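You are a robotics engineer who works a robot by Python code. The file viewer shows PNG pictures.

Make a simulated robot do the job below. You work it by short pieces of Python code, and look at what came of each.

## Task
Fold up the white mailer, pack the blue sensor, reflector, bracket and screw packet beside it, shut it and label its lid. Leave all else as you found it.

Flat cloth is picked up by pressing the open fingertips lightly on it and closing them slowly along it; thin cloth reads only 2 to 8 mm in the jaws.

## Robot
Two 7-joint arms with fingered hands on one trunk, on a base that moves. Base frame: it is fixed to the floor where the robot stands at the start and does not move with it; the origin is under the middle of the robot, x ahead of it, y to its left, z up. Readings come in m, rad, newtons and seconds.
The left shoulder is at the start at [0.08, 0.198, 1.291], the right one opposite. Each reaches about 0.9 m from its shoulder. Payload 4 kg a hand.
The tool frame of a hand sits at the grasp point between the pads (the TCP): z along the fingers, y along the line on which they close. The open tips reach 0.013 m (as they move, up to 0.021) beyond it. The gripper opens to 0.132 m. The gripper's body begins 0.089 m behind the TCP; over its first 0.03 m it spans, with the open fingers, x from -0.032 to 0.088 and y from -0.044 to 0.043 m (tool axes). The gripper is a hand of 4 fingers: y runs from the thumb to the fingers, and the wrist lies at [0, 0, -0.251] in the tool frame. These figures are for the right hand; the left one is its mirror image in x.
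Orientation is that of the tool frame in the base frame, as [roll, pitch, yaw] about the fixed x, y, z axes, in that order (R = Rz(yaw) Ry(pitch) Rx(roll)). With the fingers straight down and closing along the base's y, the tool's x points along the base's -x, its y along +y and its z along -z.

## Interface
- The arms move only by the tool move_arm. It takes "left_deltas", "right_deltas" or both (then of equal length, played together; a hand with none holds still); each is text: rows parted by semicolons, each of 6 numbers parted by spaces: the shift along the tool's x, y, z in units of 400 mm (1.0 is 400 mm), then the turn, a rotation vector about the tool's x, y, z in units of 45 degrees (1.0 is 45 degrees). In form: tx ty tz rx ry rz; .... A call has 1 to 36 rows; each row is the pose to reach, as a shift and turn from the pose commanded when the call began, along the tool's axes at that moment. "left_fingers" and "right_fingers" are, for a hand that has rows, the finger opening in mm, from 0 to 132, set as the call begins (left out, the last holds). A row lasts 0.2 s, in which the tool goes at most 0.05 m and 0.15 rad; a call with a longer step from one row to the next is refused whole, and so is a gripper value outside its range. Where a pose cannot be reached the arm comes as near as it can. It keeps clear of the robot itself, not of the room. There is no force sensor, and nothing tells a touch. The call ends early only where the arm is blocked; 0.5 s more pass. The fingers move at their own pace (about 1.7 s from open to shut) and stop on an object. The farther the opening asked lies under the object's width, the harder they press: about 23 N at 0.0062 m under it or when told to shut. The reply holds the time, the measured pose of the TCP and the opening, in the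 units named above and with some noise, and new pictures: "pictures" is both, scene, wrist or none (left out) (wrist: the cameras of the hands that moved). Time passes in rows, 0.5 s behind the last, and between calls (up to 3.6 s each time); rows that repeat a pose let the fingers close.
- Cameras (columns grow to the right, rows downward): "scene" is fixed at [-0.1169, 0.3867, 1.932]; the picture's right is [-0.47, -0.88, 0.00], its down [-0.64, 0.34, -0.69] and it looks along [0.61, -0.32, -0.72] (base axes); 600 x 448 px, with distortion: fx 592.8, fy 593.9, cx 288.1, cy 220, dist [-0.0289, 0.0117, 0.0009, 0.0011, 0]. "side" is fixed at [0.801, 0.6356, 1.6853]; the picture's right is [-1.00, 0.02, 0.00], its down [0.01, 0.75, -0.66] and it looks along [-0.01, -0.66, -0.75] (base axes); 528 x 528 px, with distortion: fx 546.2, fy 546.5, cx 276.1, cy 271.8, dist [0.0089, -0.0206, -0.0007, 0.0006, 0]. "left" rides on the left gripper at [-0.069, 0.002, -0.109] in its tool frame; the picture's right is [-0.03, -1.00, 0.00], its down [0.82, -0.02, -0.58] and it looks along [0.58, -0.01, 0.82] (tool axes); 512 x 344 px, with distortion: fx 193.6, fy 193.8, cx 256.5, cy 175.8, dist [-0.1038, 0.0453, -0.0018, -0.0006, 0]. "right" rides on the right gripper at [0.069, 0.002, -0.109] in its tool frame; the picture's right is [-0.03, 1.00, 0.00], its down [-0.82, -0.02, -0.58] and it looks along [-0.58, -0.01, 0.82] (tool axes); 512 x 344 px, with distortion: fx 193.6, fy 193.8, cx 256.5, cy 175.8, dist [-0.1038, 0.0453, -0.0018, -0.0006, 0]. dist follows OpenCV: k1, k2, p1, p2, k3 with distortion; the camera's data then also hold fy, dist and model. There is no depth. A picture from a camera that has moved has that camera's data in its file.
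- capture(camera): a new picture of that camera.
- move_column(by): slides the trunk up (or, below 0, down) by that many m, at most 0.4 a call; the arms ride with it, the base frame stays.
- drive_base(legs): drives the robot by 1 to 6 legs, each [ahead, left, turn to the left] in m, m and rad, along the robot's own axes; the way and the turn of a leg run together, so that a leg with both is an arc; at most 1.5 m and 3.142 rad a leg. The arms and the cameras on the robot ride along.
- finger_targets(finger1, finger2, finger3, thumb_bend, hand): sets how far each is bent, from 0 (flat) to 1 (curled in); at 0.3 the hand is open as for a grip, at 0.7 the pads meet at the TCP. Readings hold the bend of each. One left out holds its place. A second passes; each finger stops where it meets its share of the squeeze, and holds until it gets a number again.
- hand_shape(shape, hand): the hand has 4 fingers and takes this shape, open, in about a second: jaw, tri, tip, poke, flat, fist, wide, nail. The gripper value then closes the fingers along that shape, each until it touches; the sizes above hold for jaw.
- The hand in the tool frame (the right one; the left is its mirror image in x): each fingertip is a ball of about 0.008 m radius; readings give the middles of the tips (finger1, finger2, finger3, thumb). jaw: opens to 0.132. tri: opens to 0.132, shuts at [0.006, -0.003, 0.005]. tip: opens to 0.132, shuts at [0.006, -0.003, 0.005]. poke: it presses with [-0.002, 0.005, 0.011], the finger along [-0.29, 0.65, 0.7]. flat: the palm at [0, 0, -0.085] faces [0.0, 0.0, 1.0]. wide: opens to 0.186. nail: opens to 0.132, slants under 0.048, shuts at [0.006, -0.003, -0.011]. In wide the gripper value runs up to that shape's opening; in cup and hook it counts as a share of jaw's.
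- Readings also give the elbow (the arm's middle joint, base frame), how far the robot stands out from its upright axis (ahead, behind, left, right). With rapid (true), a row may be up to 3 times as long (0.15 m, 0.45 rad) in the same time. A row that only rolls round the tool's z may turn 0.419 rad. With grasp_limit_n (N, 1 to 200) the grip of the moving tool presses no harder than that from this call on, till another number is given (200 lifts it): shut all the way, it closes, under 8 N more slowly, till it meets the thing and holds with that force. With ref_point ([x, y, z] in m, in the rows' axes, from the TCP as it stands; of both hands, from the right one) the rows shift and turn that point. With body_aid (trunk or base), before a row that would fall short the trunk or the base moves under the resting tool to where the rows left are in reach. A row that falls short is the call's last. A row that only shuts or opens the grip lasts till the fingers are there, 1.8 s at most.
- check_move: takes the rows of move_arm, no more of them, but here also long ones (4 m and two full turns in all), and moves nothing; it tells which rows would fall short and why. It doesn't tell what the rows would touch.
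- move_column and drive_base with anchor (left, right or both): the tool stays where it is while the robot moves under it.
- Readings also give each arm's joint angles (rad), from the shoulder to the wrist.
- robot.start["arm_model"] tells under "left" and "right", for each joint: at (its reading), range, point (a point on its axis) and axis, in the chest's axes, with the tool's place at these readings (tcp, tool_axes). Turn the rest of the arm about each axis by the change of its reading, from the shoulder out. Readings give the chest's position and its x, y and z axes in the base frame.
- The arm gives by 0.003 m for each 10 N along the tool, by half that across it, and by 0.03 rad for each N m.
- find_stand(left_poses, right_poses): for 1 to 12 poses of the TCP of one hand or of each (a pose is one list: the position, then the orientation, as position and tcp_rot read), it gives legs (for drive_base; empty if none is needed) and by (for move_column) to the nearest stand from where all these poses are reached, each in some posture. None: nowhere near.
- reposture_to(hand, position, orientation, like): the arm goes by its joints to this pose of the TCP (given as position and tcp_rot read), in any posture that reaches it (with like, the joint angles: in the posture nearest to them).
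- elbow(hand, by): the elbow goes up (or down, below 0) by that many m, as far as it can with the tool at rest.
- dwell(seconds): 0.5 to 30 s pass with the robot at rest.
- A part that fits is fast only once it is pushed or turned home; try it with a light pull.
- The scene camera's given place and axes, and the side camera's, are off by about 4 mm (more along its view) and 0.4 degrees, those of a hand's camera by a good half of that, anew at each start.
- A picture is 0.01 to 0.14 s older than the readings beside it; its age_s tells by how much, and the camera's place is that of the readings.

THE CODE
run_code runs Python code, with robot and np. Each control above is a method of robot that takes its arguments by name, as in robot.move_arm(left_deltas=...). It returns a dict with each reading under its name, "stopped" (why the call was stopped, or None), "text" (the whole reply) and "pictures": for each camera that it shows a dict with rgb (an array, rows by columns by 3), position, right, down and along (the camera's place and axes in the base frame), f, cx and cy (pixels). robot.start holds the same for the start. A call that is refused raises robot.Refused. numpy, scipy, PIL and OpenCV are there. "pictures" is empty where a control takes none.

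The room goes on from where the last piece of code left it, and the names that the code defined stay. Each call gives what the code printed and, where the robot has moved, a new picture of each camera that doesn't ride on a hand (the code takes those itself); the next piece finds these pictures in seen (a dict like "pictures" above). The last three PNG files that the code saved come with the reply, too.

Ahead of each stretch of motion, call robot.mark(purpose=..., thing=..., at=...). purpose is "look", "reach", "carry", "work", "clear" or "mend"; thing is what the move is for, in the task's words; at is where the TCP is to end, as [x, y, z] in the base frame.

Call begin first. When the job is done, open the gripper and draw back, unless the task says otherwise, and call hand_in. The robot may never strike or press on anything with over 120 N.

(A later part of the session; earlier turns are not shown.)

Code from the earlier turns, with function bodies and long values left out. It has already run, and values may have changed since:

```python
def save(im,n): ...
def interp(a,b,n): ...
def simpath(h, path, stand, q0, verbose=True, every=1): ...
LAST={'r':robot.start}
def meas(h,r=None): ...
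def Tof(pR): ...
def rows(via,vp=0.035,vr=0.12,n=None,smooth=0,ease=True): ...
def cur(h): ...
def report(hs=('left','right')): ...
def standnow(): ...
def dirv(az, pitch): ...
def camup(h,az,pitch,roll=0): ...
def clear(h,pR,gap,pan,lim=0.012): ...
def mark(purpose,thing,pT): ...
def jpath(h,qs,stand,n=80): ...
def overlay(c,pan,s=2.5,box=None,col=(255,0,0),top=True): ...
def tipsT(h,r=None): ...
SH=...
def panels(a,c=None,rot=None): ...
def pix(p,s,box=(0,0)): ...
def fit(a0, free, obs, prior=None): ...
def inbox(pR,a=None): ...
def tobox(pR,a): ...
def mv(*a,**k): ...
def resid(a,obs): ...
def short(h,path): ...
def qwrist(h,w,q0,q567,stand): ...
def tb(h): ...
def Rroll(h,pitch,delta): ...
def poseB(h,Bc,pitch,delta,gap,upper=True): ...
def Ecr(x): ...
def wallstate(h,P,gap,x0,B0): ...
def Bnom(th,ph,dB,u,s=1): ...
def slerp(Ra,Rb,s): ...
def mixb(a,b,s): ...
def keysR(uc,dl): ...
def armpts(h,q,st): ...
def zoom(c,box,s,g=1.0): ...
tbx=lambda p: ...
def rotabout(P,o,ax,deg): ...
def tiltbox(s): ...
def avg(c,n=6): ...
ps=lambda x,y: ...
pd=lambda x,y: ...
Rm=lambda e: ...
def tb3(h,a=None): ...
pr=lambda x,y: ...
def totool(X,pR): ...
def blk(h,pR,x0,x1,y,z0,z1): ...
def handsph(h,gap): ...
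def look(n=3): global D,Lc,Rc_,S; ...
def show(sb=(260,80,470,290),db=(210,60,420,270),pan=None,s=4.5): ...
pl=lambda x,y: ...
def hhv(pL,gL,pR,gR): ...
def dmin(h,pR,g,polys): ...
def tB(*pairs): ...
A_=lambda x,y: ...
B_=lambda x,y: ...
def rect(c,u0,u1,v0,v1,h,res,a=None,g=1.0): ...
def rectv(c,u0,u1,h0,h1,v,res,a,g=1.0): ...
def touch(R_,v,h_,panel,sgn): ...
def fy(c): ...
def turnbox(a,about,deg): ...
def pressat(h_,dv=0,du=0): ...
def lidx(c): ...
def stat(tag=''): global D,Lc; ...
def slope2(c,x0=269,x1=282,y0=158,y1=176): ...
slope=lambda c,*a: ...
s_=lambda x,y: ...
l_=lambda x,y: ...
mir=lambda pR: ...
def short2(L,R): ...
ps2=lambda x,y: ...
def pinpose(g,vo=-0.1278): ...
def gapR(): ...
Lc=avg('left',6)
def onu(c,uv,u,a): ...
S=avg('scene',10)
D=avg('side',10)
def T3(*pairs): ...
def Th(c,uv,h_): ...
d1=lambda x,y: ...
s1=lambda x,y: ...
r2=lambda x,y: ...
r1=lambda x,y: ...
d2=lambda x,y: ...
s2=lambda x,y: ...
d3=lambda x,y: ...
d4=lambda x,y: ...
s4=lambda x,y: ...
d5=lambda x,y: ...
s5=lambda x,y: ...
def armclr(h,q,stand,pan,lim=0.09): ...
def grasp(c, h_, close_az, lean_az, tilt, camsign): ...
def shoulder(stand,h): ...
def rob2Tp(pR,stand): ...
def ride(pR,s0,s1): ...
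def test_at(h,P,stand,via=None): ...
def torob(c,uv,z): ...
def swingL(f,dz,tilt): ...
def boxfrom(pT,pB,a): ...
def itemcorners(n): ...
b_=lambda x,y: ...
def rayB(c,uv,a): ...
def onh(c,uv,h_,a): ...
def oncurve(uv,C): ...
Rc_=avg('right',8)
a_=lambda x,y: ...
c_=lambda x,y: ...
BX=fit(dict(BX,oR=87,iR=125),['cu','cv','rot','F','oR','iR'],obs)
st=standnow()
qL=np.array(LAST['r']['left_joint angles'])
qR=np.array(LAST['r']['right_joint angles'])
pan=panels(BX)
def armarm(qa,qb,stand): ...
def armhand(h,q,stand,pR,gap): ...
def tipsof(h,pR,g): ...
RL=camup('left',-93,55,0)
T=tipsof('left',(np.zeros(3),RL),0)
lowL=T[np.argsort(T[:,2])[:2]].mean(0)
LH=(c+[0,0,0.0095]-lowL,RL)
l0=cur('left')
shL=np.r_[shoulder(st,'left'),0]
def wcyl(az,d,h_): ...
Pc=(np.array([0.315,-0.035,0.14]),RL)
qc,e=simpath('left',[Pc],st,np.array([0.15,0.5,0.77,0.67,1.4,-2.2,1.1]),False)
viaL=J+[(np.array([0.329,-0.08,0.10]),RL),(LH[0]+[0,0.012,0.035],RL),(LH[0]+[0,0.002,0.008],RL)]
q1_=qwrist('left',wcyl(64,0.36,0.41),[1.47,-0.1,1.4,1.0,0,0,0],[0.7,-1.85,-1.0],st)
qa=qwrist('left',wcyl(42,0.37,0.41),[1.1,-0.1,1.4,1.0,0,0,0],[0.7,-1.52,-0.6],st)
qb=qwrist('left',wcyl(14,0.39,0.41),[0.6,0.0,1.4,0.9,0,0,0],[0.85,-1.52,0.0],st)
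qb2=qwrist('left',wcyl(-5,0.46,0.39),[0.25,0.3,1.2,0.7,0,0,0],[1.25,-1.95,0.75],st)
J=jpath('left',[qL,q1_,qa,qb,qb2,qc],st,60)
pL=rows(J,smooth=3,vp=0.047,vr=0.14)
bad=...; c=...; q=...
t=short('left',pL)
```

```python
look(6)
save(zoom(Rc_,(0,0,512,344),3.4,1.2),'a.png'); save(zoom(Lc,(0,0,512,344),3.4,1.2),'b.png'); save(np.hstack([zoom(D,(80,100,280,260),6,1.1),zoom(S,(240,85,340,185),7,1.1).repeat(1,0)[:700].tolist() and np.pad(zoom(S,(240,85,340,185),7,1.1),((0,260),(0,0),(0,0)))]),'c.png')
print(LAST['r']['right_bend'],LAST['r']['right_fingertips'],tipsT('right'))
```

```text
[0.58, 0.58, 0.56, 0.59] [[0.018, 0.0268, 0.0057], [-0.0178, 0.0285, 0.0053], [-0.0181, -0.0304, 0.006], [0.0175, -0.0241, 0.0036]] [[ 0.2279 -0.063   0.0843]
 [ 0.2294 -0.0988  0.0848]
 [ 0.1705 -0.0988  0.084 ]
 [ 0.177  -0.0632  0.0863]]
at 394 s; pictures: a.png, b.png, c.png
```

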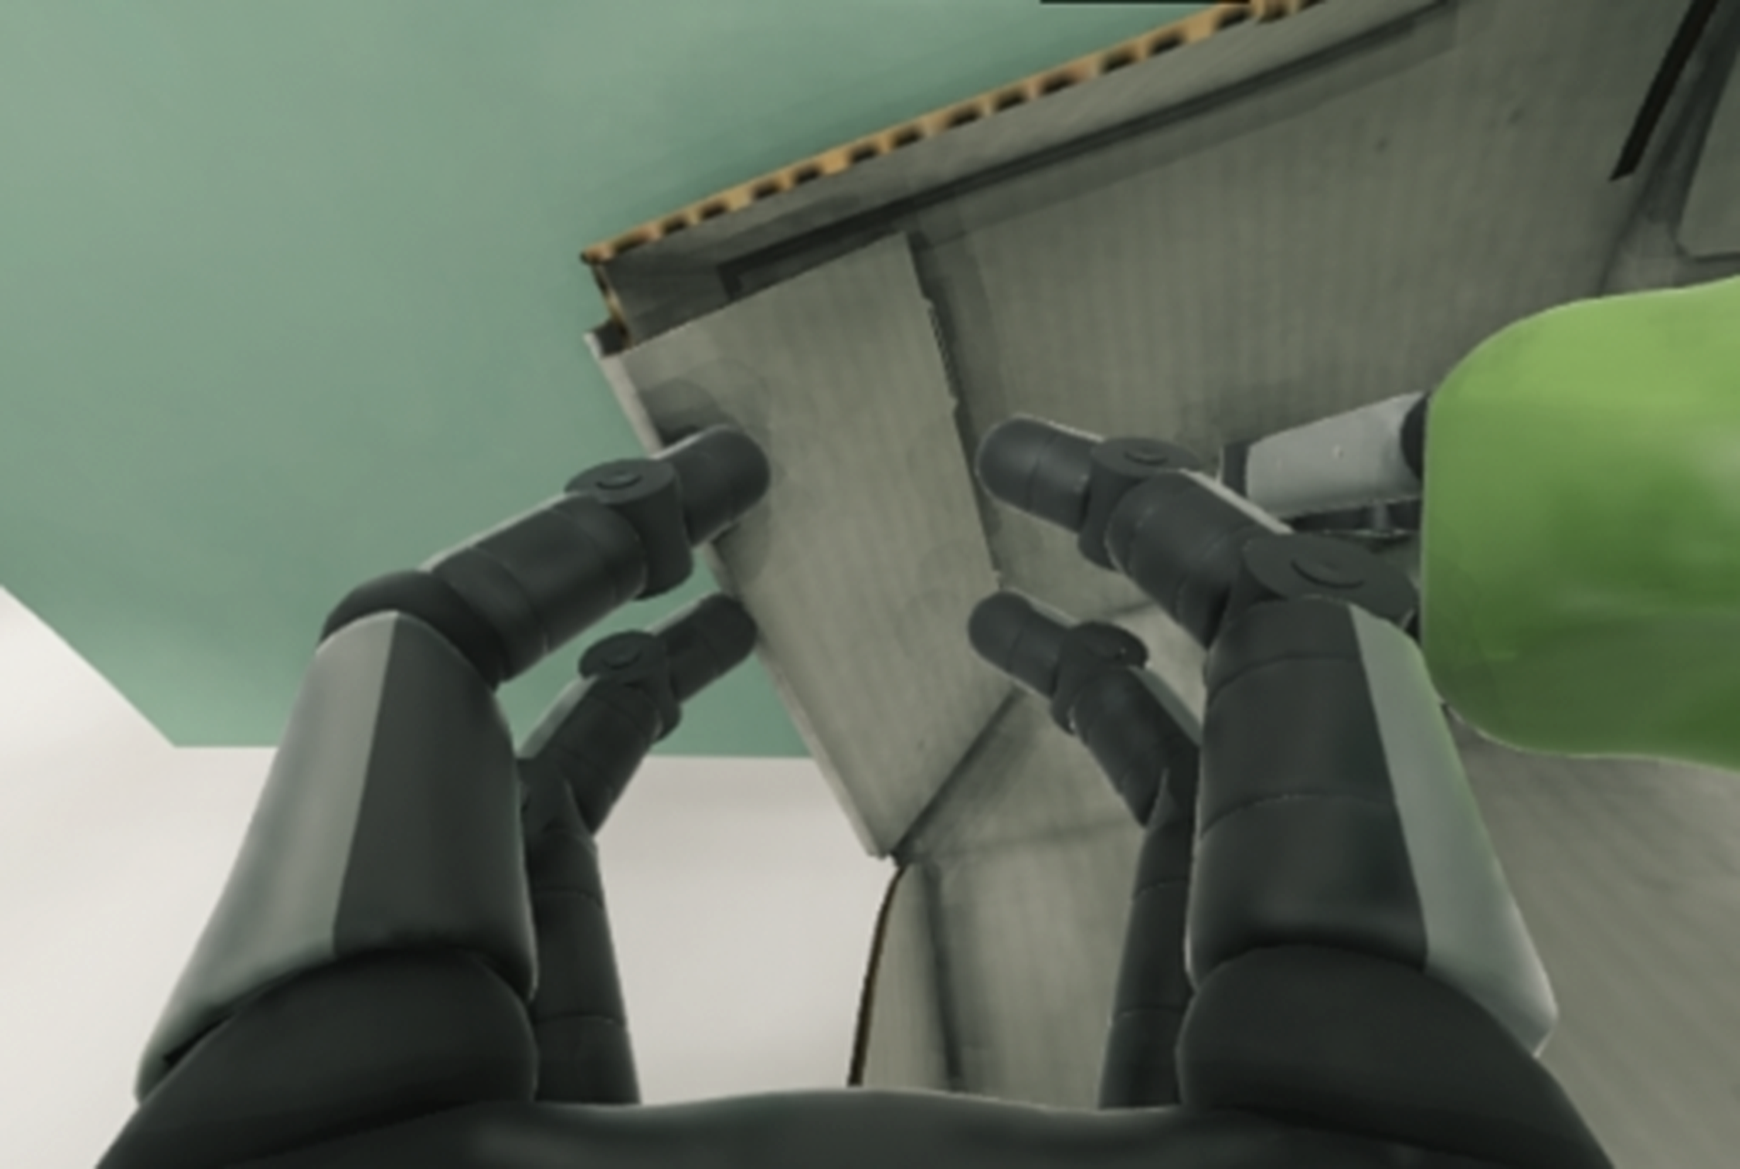

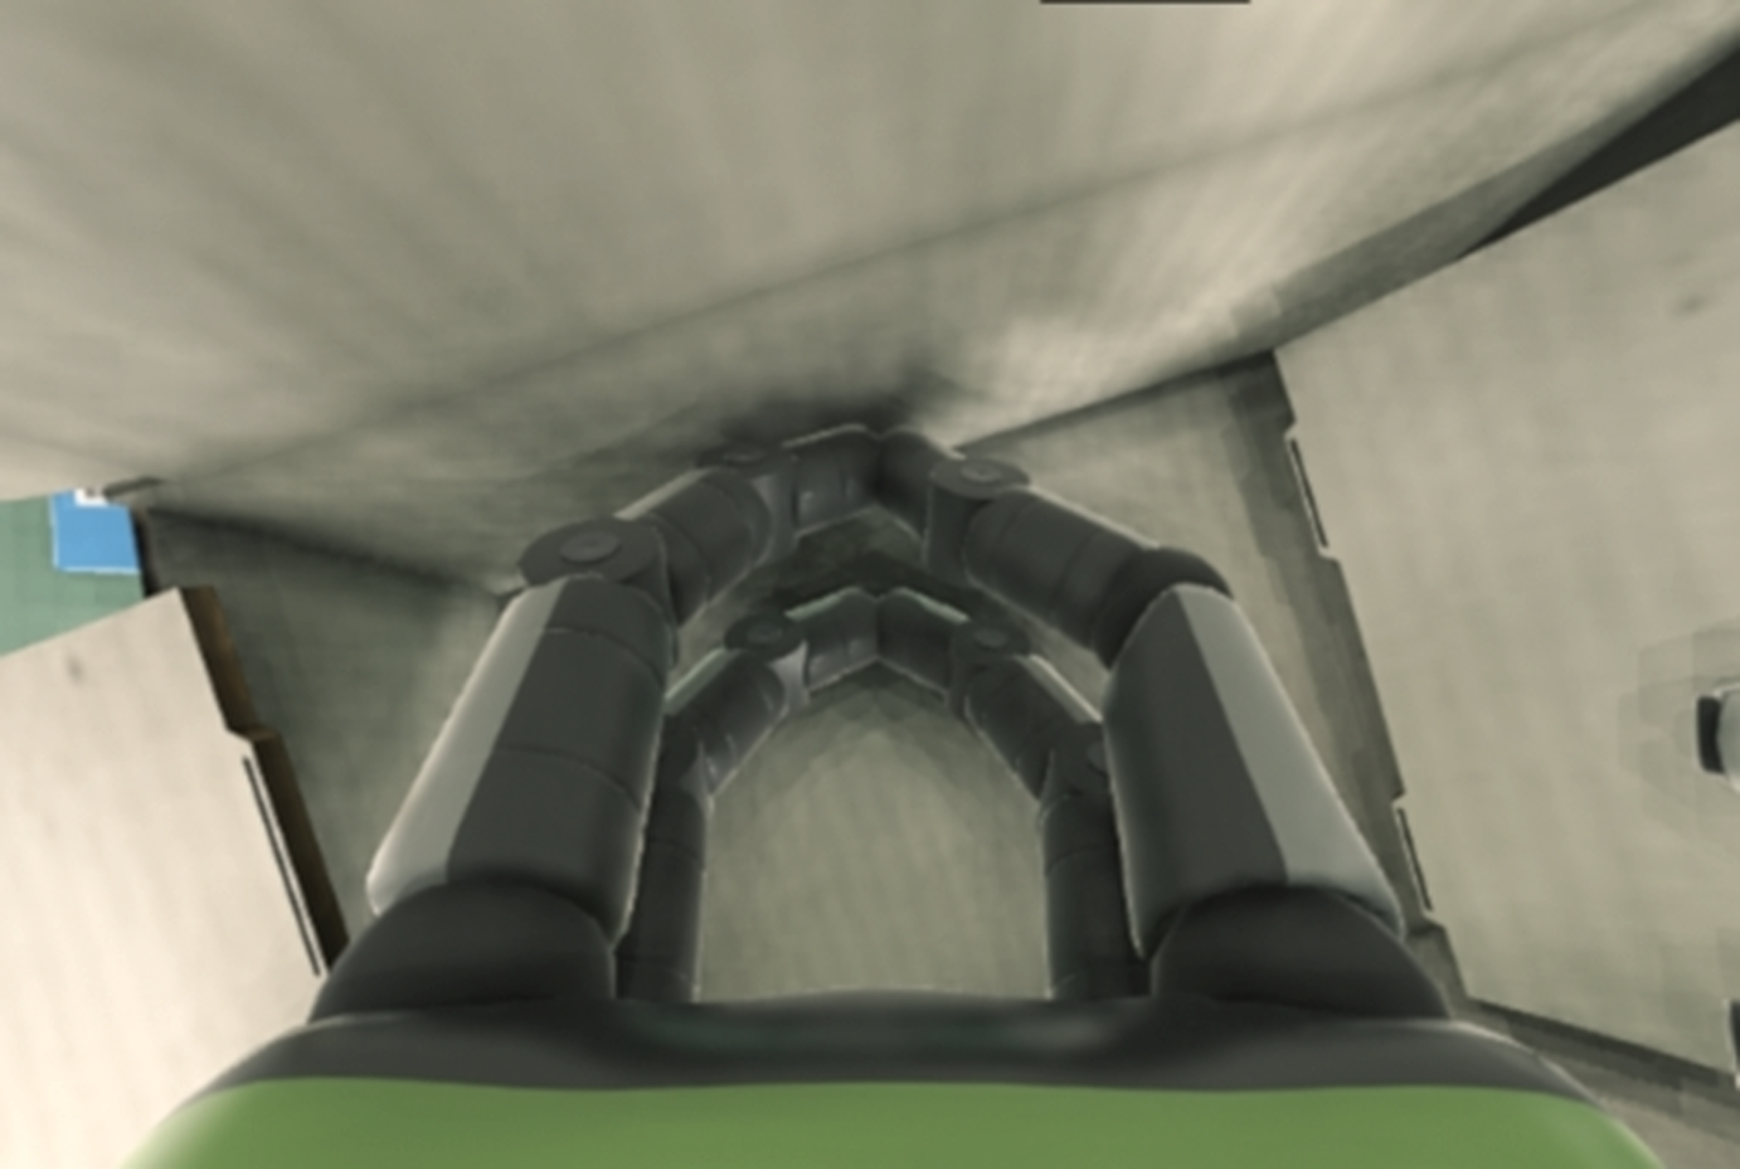

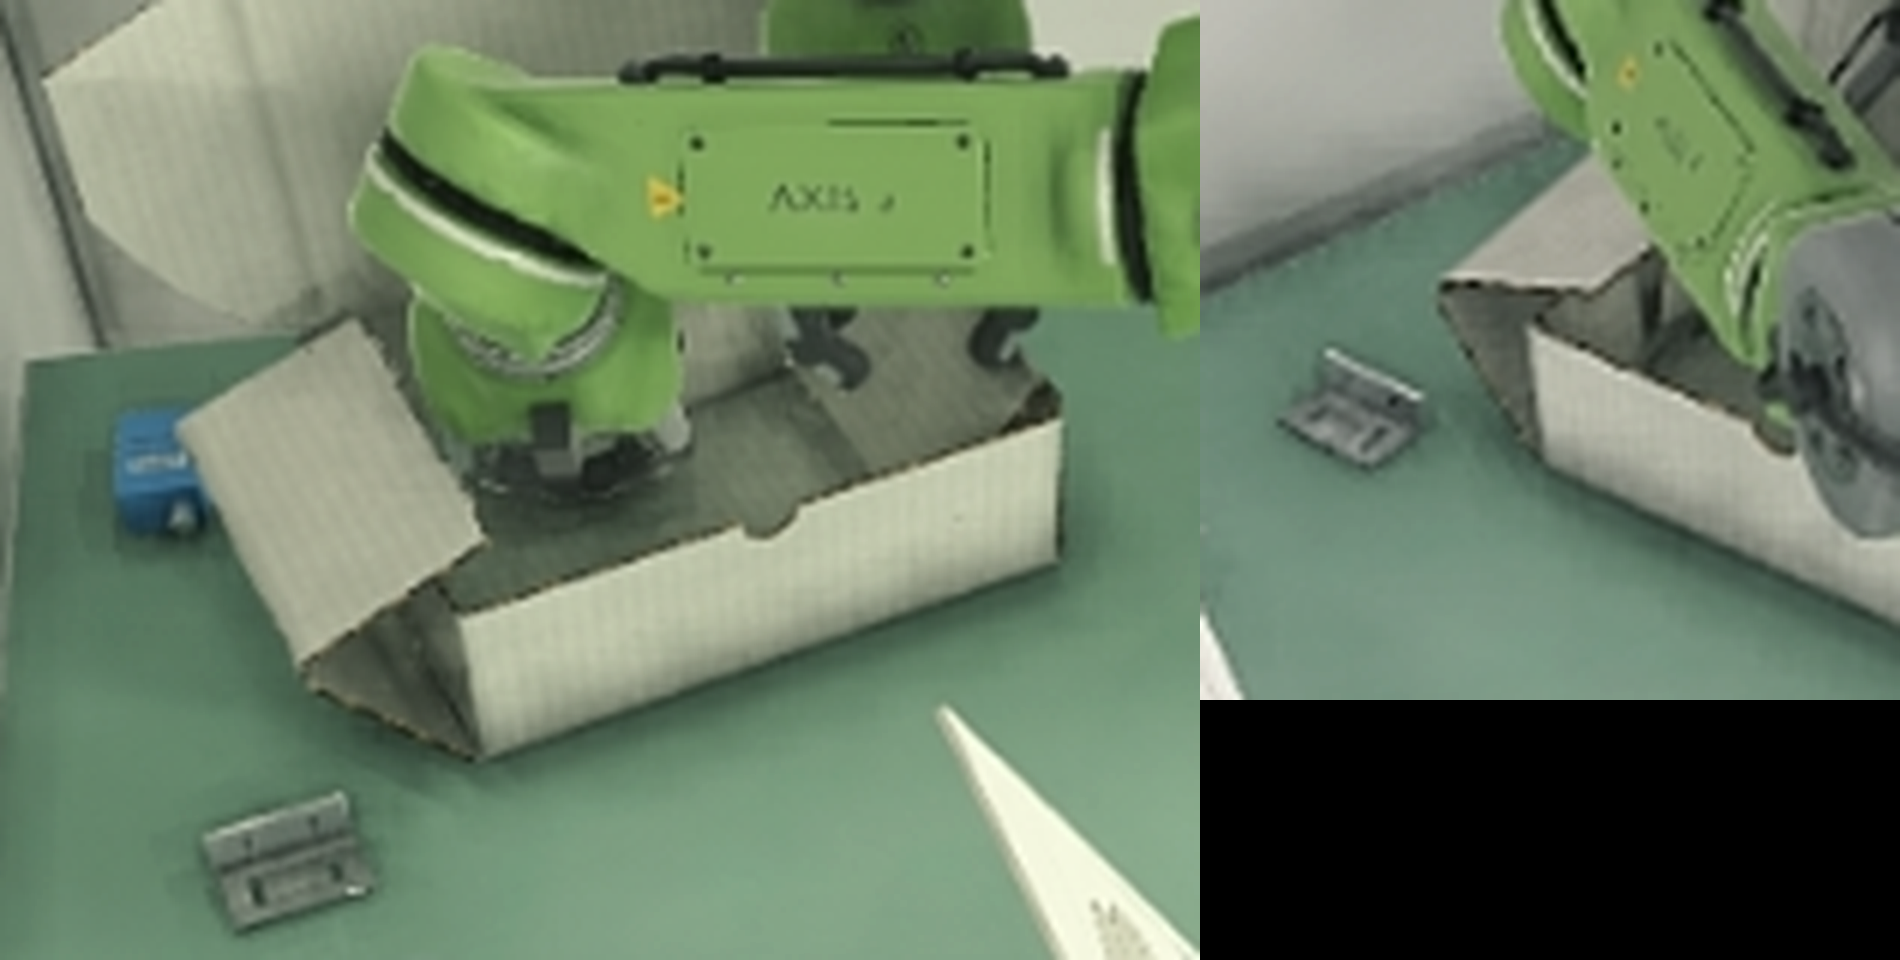

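```python
Lc=avg('left',16); Rc_=avg('right',16)
save(np.hstack([zoom(Lc,(40,165,110,295),8,1.15),zoom(Lc,(365,95,425,175),13,1.4),zoom(Rc_,(460,0,512,80),13,2.2)[:,:560]]),'a.png')
b_=lambda x,y:pix((x,y),3.4); c_=lambda x,y:pix((x,y),6,(80,100))
obs=[(Rc_,b_(590,256),'F',(-0.156,-0.115)),(Rc_,b_(1000,103),'F',(-0.156,-0.1),(-0.156,0.1)),(Rc_,b_(592,336),'oR',(-0.0775,-0.197)),(Rc_,b_(874,853),'oR',(0.0775,-0.197)),
(Rc_,b_(906,235),'iR',(-0.071,-0.282)),(Rc_,b_(1100,140),'base',(-0.076,0.1),(-0.076,-0.1)),(Rc_,b_(1125,610),'base',(0.076,0.1),(0.076,-0.1)),(Rc_,b_(1050,835),'B',(0.156,0.1),(0.156,-0.1)),
(Lc,b_(1273,350),'iR',(0.071,-0.282)),(Lc,b_(1465,998),'iR',(-0.071,-0.282)),(Lc,b_(1100,400),'base',(0.076,0.1),(0.076,-0.1)),(Lc,b_(500,595),'base',(0.076,0.113)),(Lc,b_(198,588),'iL',(0.071,0.282)),(Lc,b_(700,300),'B',(0.156,0.1),(0.156,-0.1)),
(D,c_(1062,418),'F',(-0.156,-0.115)),(D,c_(463,617),'F',(-0.156,0.115)),(D,c_(1058,560),'base',(-0.0785,-0.1175,-0.002)),(D,c_(484,757),'base',(-0.0785,0.1175,-0.002)),(D,c_(305,685),'oL',(-0.0775,0.197)),(D,c_(485,543),'iL',(-0.071,0.282)),(D,c_(356,320),'iL',(0.071,0.282)),(D,c_(47,80),'dL',(0.274,0.178))]
BX=fit(dict(BX,rot=-75,cv=-0.08,oR=88,iR=130,oL=50,iL=100),['cu','cv','rot','F','B','oR','iR','oL','iL','lid'],obs); print([(a,float(c)) for a,b,c in resid(BX,obs)]); print(tb3('right'),tb3('left'))
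save(np.hstack([overlay(Rc_,panels(BX),1.9),overlay(Lc,panels(BX),1.9)]),'b.png')
```

```text
{'cu': (0.2902, 0.0007), 'cv': (-0.0809, 0.0005), 'rot': (-73.5258, 0.211), 'F': (80.9012, 0.7069), 'B': (81.8321, 1.1087), 'oR': (87.4651, 0.7978), 'iR': (140.3215, 1.1447), 'oL': (47.2324, 1.0569), 'iL': (113.692, 1.2178), 'lid': (-0.1449, 3.2139)} rms 0.67 max 1.75
[('F', 0.7), ('F', 0.4), ('oR', 1.7), ('oR', 2.2), ('iR', 1.1), ('base', 1.8), ('base', 1.6), ('B', 2.2), ('iR', 1.2), ('iR', 1.6), ('base', 0.9), ('base', 2.6), ('iL', 0.9), ('B', 0.9), ('F', 0.6), ('F', 0.9), ('base', 2.2), ('base', 4.1), ('oL', 2.5), ('iL', 1.7), ('iL', 0.5), ('dL', 4.1)]
[[-0.0348 -0.0547  0.0843]
 [-0.     -0.0634  0.0848]
 [-0.0167 -0.1199  0.084 ]
 [-0.049  -0.1035  0.0863]] [[0.0724 0.0262 0.0303]
 [0.0446 0.0361 0.0105]
 [0.0404 0.0258 0.0108]
 [0.0701 0.0185 0.0305]]
at 394 s; pictures: a.png, b.png
```

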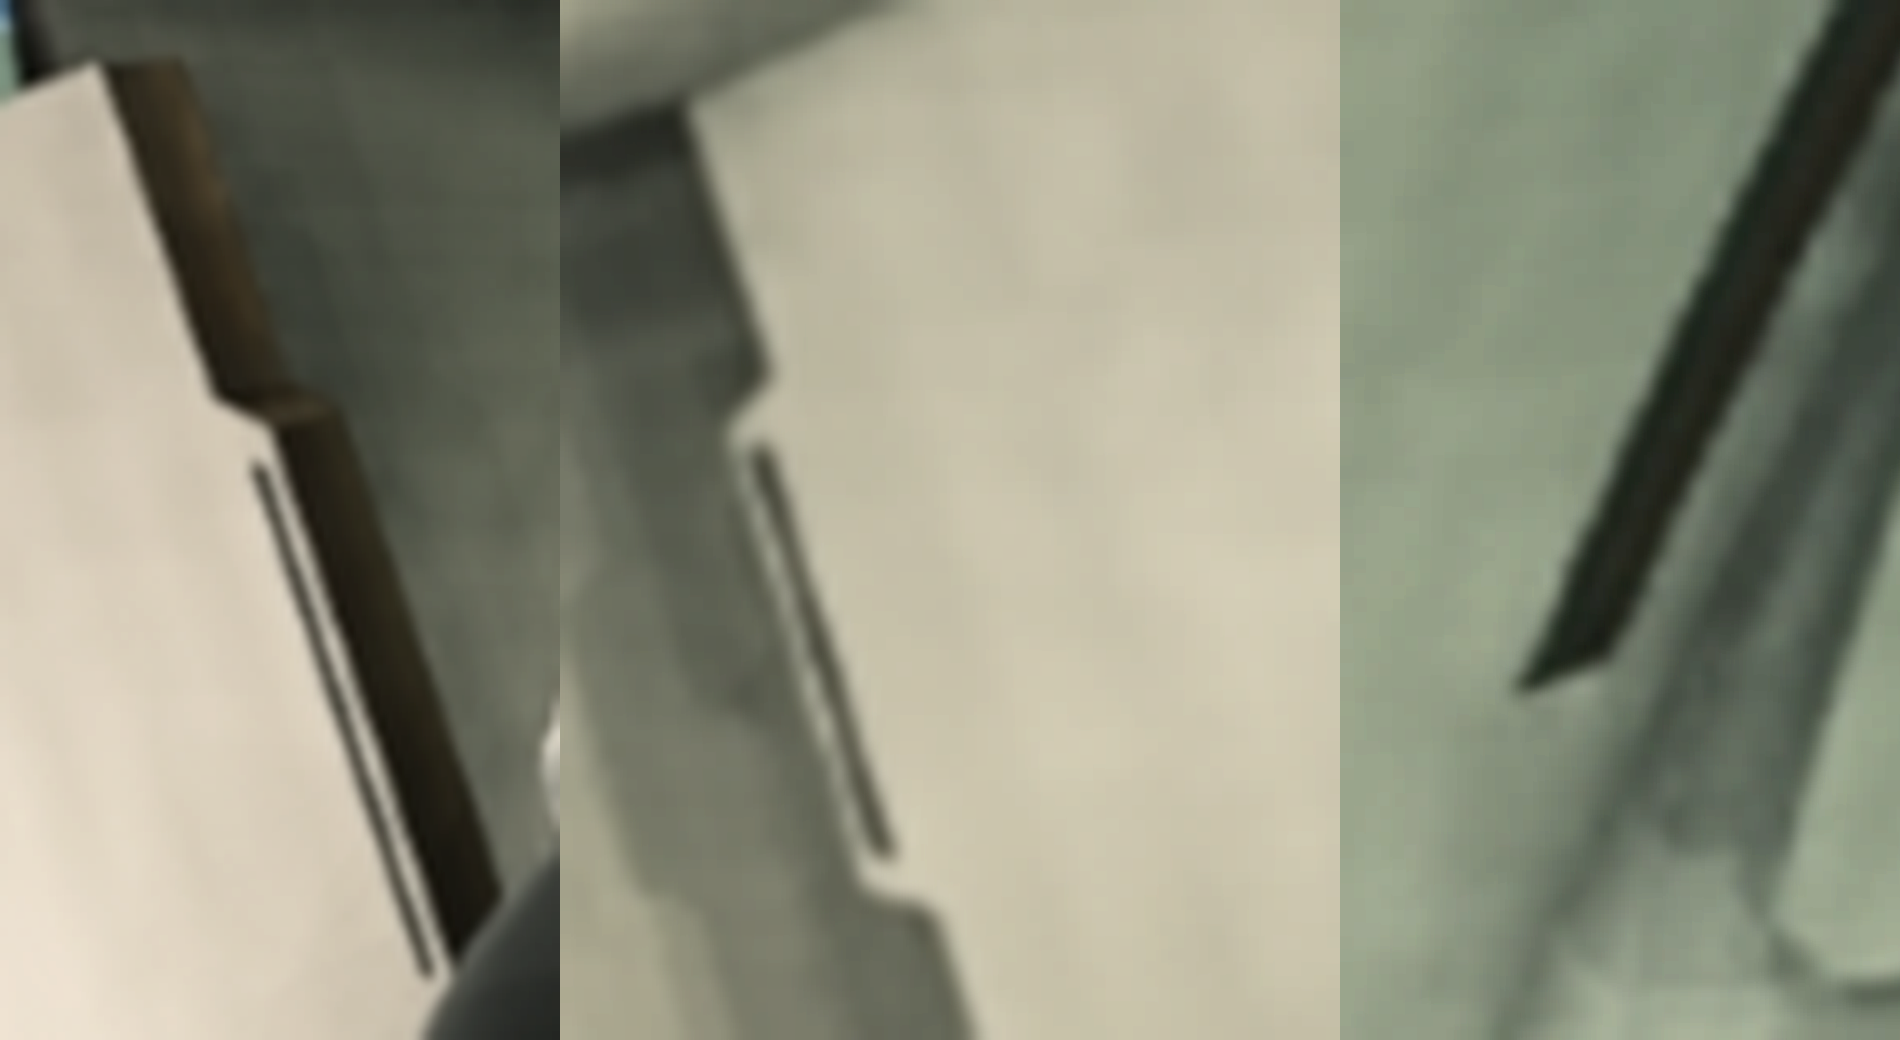

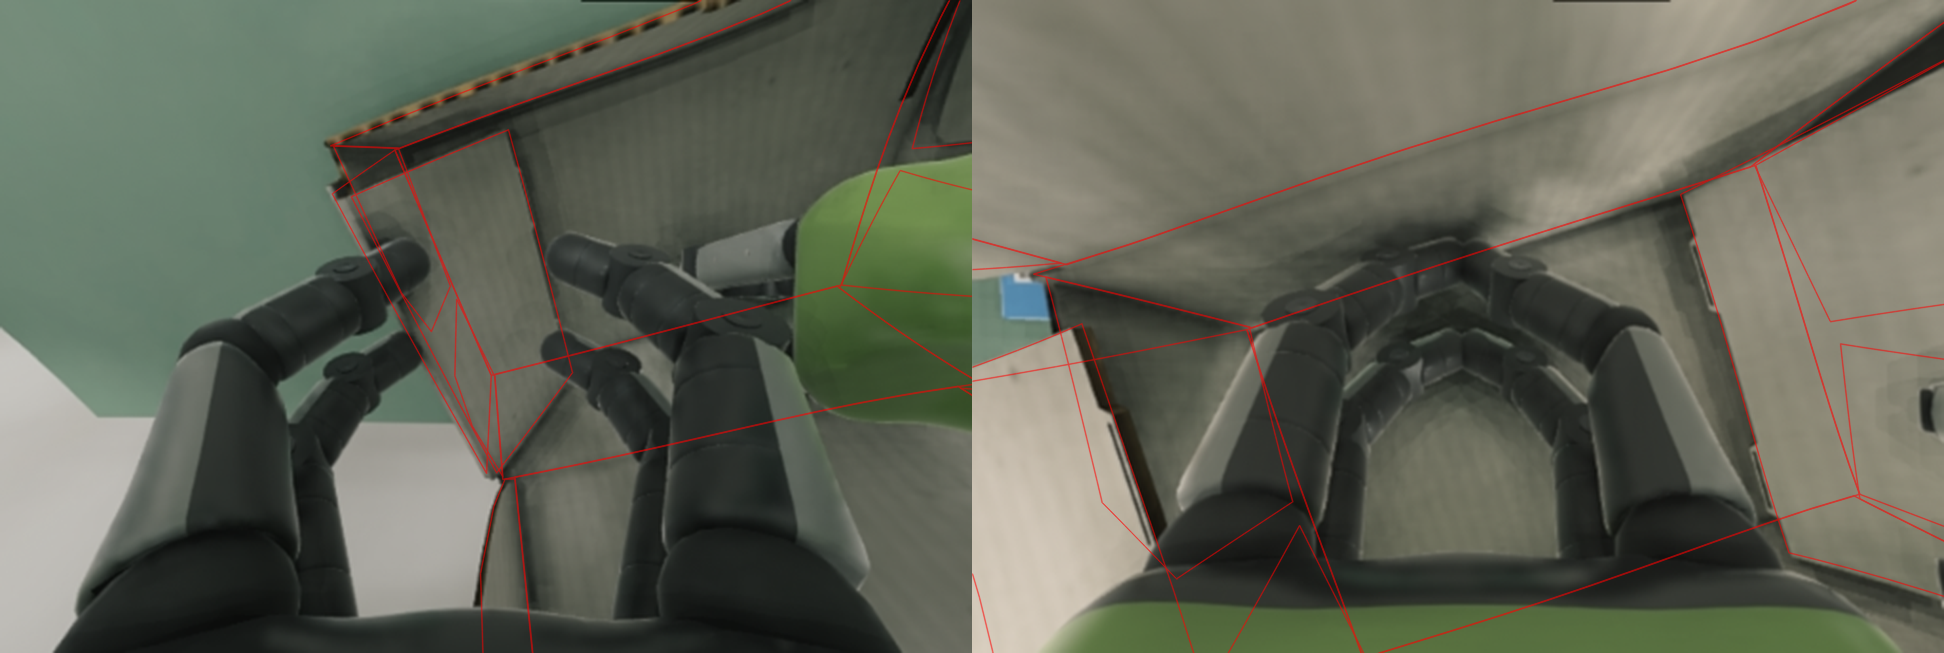

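```python
st=standnow(); pan=panels(dict(BX,oR=47,iR=100)); c0=tobox(cur('right'),BX); m0=tobox(Tof(meas('right')),BX)
WP=(np.array([-0.03,-0.135,0.138]),Rroll('right',55,0))
pR=[inbox(x) for x in rows([c0,(m0[0]+[0,0,0.03],c0[1]),WP],vp=0.02,vr=0.11,smooth=2)]
l0=cur('left'); piv=l0[0]+lowL; P1=(piv-camup('left',-93,44,0)@(RL.T@lowL),camup('left',-93,44,0))
pL=interp(l0,P1,5); pL+=[pL[-1]]*(len(pR)-5)
qL=np.array(LAST['r']['left_joint angles']); q,e=simpath('left',pL,st,qL,False)
print(np.round(tobox(P1,BX)[0],4),clear('left',(P1[0]+[0,0,0.009],P1[1]),0,pan),e,[armhand('left',q,st,x,0.06) for x in pR],[clear('right',x,0.07,pan) for x in pR[2:]])
t=short2(pL,pR); print(t[:150])
if 'fall short' not in t:
    mark('mend','right side wall of the white mailer',pR[-1][0])
    r=mv(L=pL,R=pR,rf=88); print(tb3('right'),tb3('left')); look(4); show(sb=(270,20,480,230),db=(100,60,310,270))
```

```text
[0.0524 0.028  0.0169] ['base/tip 0', 'B/tip 3', 'iL/palm -5', 'table/tip 4'] 2.8591601232446954e-05 [0.084, 0.086, 0.094, 0.104, 0.114, 0.123, 0.133, 0.142, 0.148, 0.151] [['iR/tip 8'], ['iR/tip 12'], [], [], [], [], [], []]
every row is in reach
left fingertips at the last pose, as now bent (base frame): [[1.025, -0.397, 0.879], [1.02, -0.372, 0.854], [1.01, -0.373, 0.854
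TEXT ["left joints allow a turn about the tool's z of: [3.665, -2.443]", "right joints allow a turn about the tool's z of: [2.618, -3.665]"]
rows 10 clock 396.9
left T [ 0.3355 -0.1243  0.0268] err mm [ 3.6 -1.2  9.9] deg [ 0.2 -0.6  0.1] open 0.0 q [0.065, 0.831, 0.363, 0.25, 1.262, -1.552, 0.525]
right T [ 0.1498 -0.0901  0.1367] err mm [-2.4  0.3 -1.3] deg [ 0.1 -0.3 -0.2] open 0.0888 q [-0.394, -0.194, 1.054, 1.422, 0.841, -2.068, 0.511]
[[-0.0484 -0.092   0.1628]
 [-0.0129 -0.0916  0.1631]
 [-0.0136 -0.1771  0.1024]
 [-0.049  -0.1764  0.1021]] [[0.0711 0.0301 0.0359]
 [0.0473 0.0387 0.0108]
 [0.0435 0.0298 0.0119]
 [0.0686 0.0225 0.0362]]
at 397 s; pictures: scene, side, a.png, b.png
```

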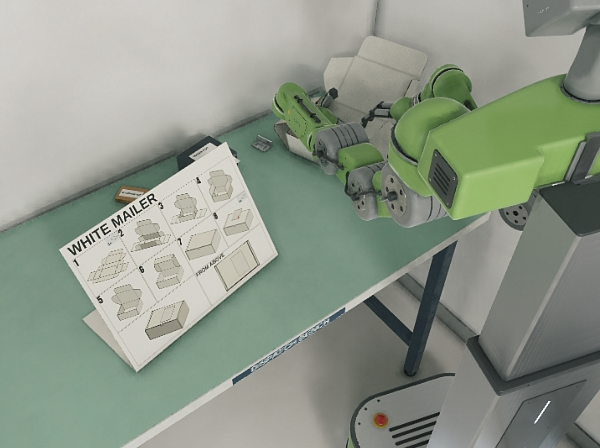

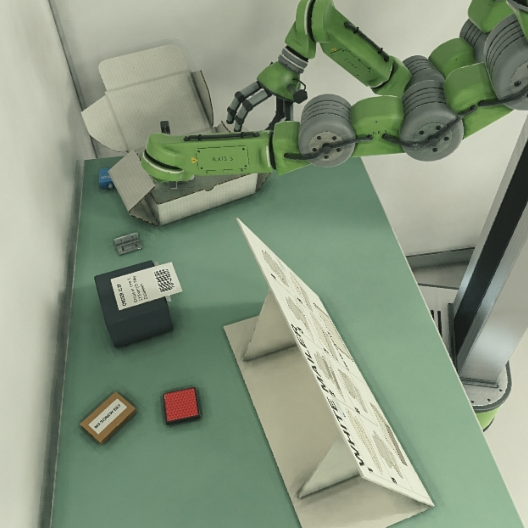

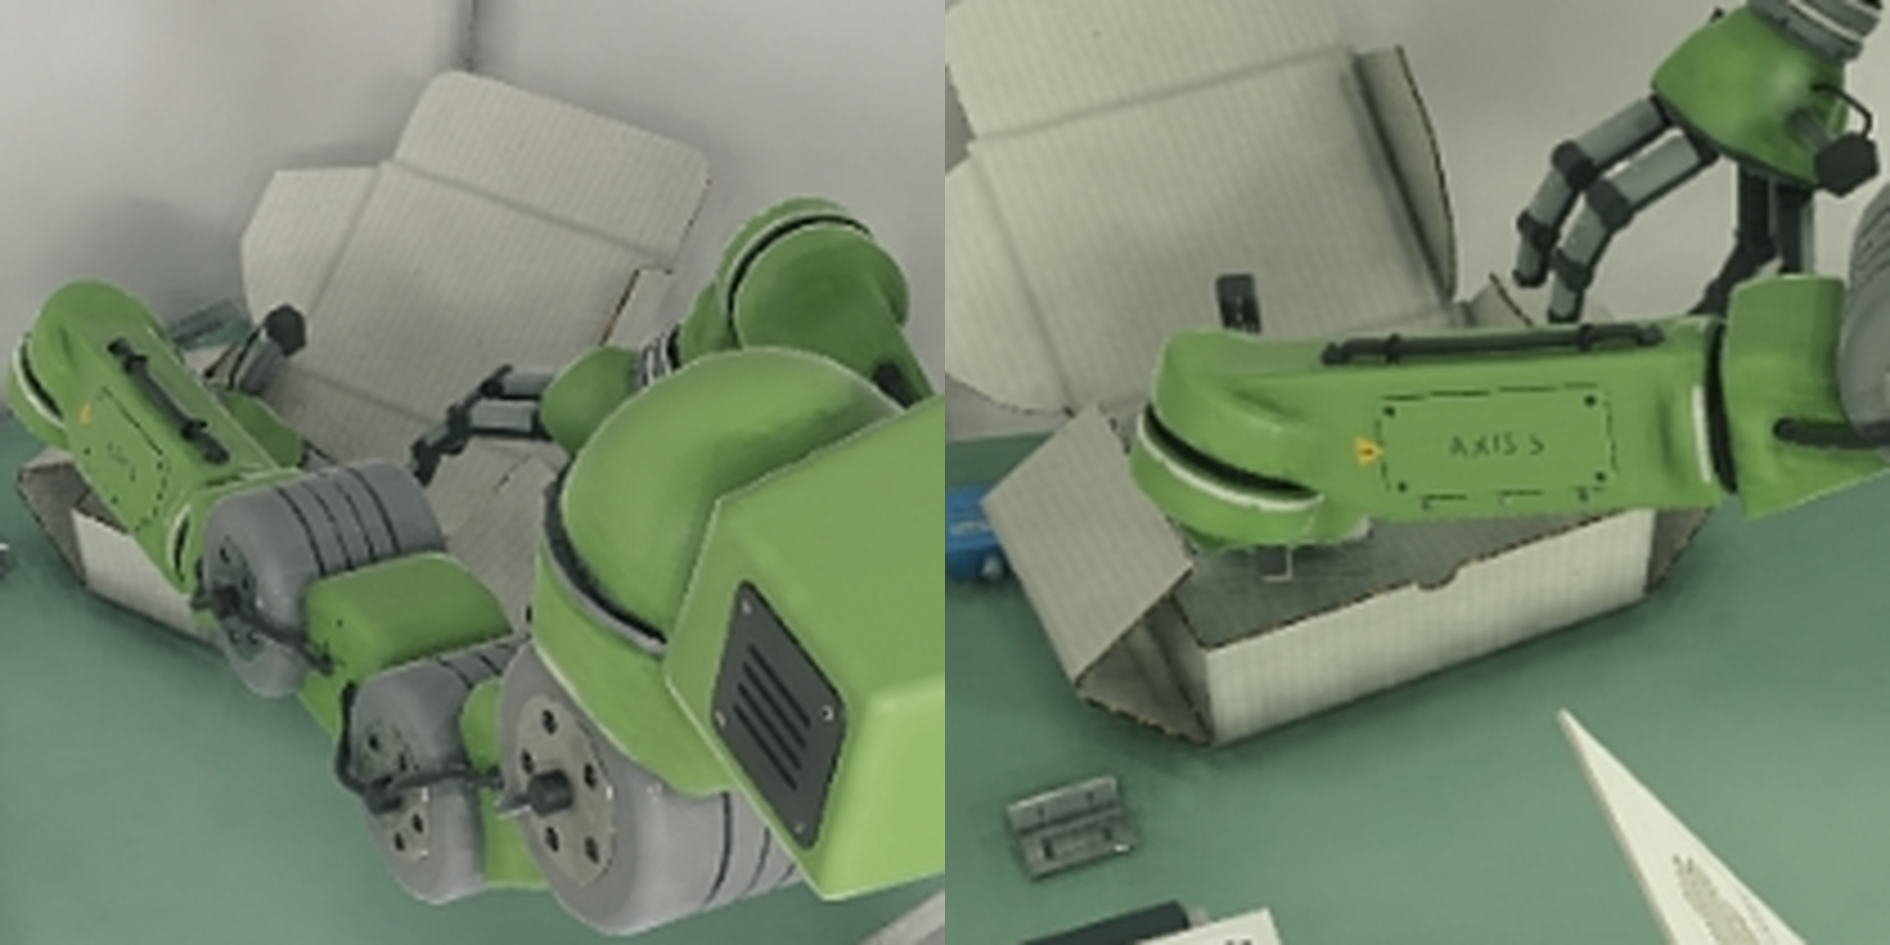

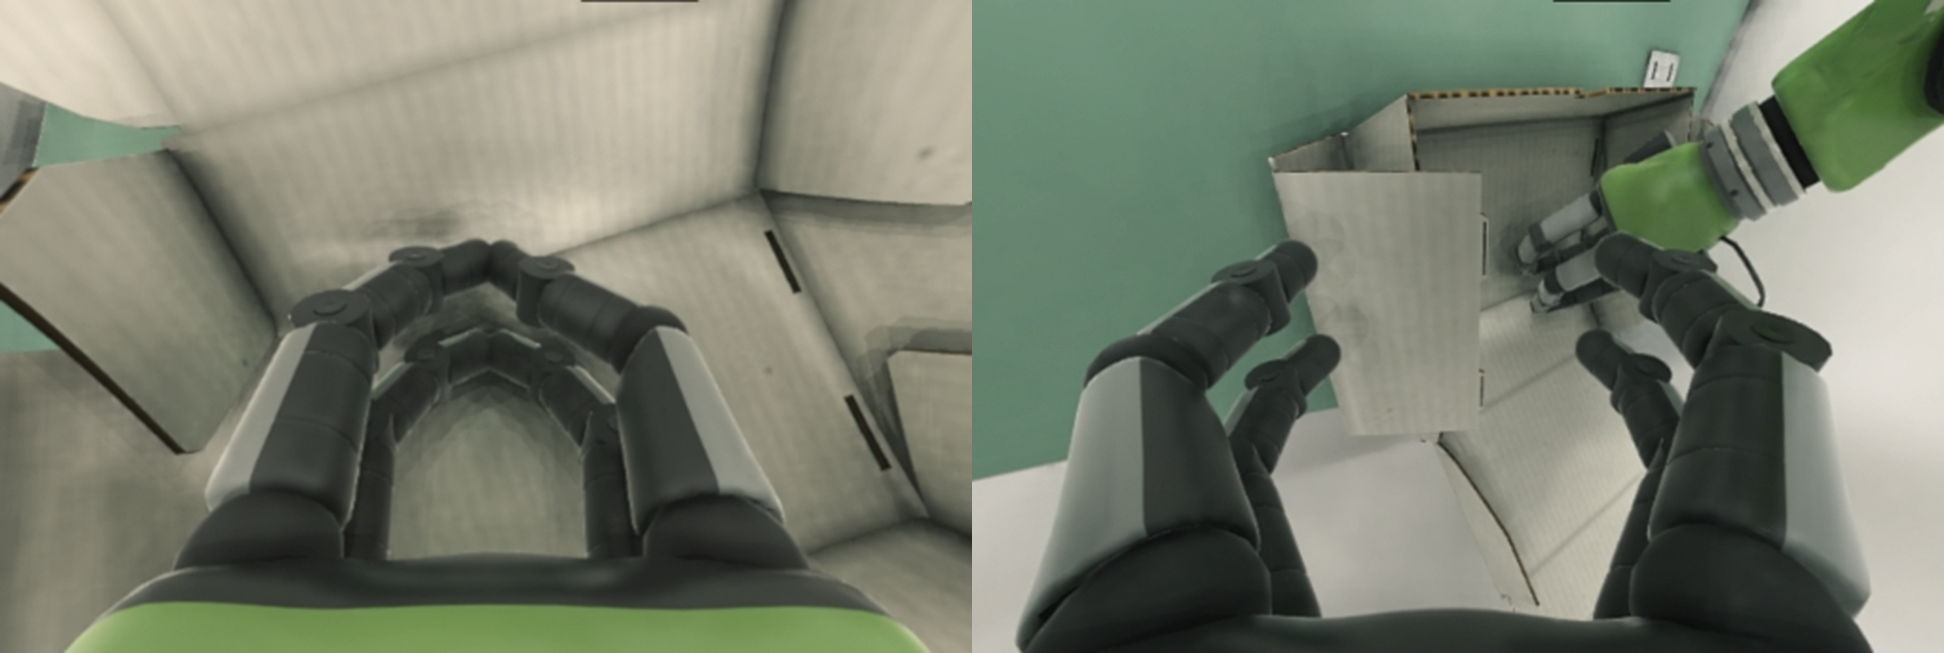

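```python
import time, inspect
print(SH)
look(4)
save(np.hstack([zoom(S,(260,60,490,290),4.2),zoom(D,(190,40,420,270),4.2)]),'a.png')
save(np.hstack([zoom(Lc,(0,0,512,344),1.9,1.2),zoom(Rc_,(0,0,512,344),1.9,1.3)]),'b.png')
save(np.hstack([zoom(S,(0,0,600,448),1.6),np.pad(zoom(D,(0,0,528,448),1.6),((0,0),(0,0),(0,0)))]),'c.png')
```

```text
{'base': [(-0.0775, -0.1175), (0.0775, -0.1175), (0.0775, 0.1175), (-0.0775, 0.1175)], 'F': [(-0.156, -0.115), (-0.0775, -0.115), (-0.0775, 0.115), (-0.156, 0.115)], 'B': [(0.0775, -0.115), (0.156, -0.115), (0.156, 0.115), (0.0775, 0.115)], 'lid': [(0.156, -0.108), (0.304, -0.108), (0.304, 0.108), (0.156, 0.108)], 'tuck': [(0.304, -0.103), (0.362, -0.103), (0.377, -0.088), (0.377, 0.088), (0.362, 0.103), (0.304, 0.103)], 'eFL': [(-0.0795, 0.115), (-0.154, 0.115), (-0.151, 0.166), (-0.138, 0.189), (-0.0805, 0.189)], 'eBL': [(0.0795, 0.115), (0.154, 0.115), (0.151, 0.166), (0.138, 0.189), (0.0805, 0.189)], 'dL': [(0.157, 0.108), (0.298, 0.108), (0.274, 0.178), (0.219, 0.178), (0.19, 0.157), (0.168, 0.133)], 'oL': [(-0.0775, 0.1175), (0.0775, 0.1175), (0.0775, 0.197), (-0.0775, 0.197)], 'iL': [(-0.075, 0.204), (0.075, 0.204), (0.071, 0.282), (-0.071, 0.282)], 'eFR': [(-0.0795, -0.115), (-0.154, -0.115), (-0.151, -0.166), (-0.138, -0.189), (-0.0805, -0.189)], 'eBR': [(0.0795, -0.115), (0.154, -0.115), (0.151, -0.166), (0.138, -0.189), (0.0805, -0.189)], 'dR': [(0.157, -0.108), (0.298, -0.108), (0.274, -0.178), (0.219, -0.178), (0.19, -0.157), (0.168, -0.133)], 'oR': [(-0.0775, -0.1175), (0.0775, -0.1175), (0.0775, -0.197), (-0.0775, -0.197)], 'iR': [(-0.075, -0.204), (0.075, -0.204), (0.071, -0.282), (-0.071, -0.282)]}
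at 397 s; pictures: a.png, b.png, c.png
```

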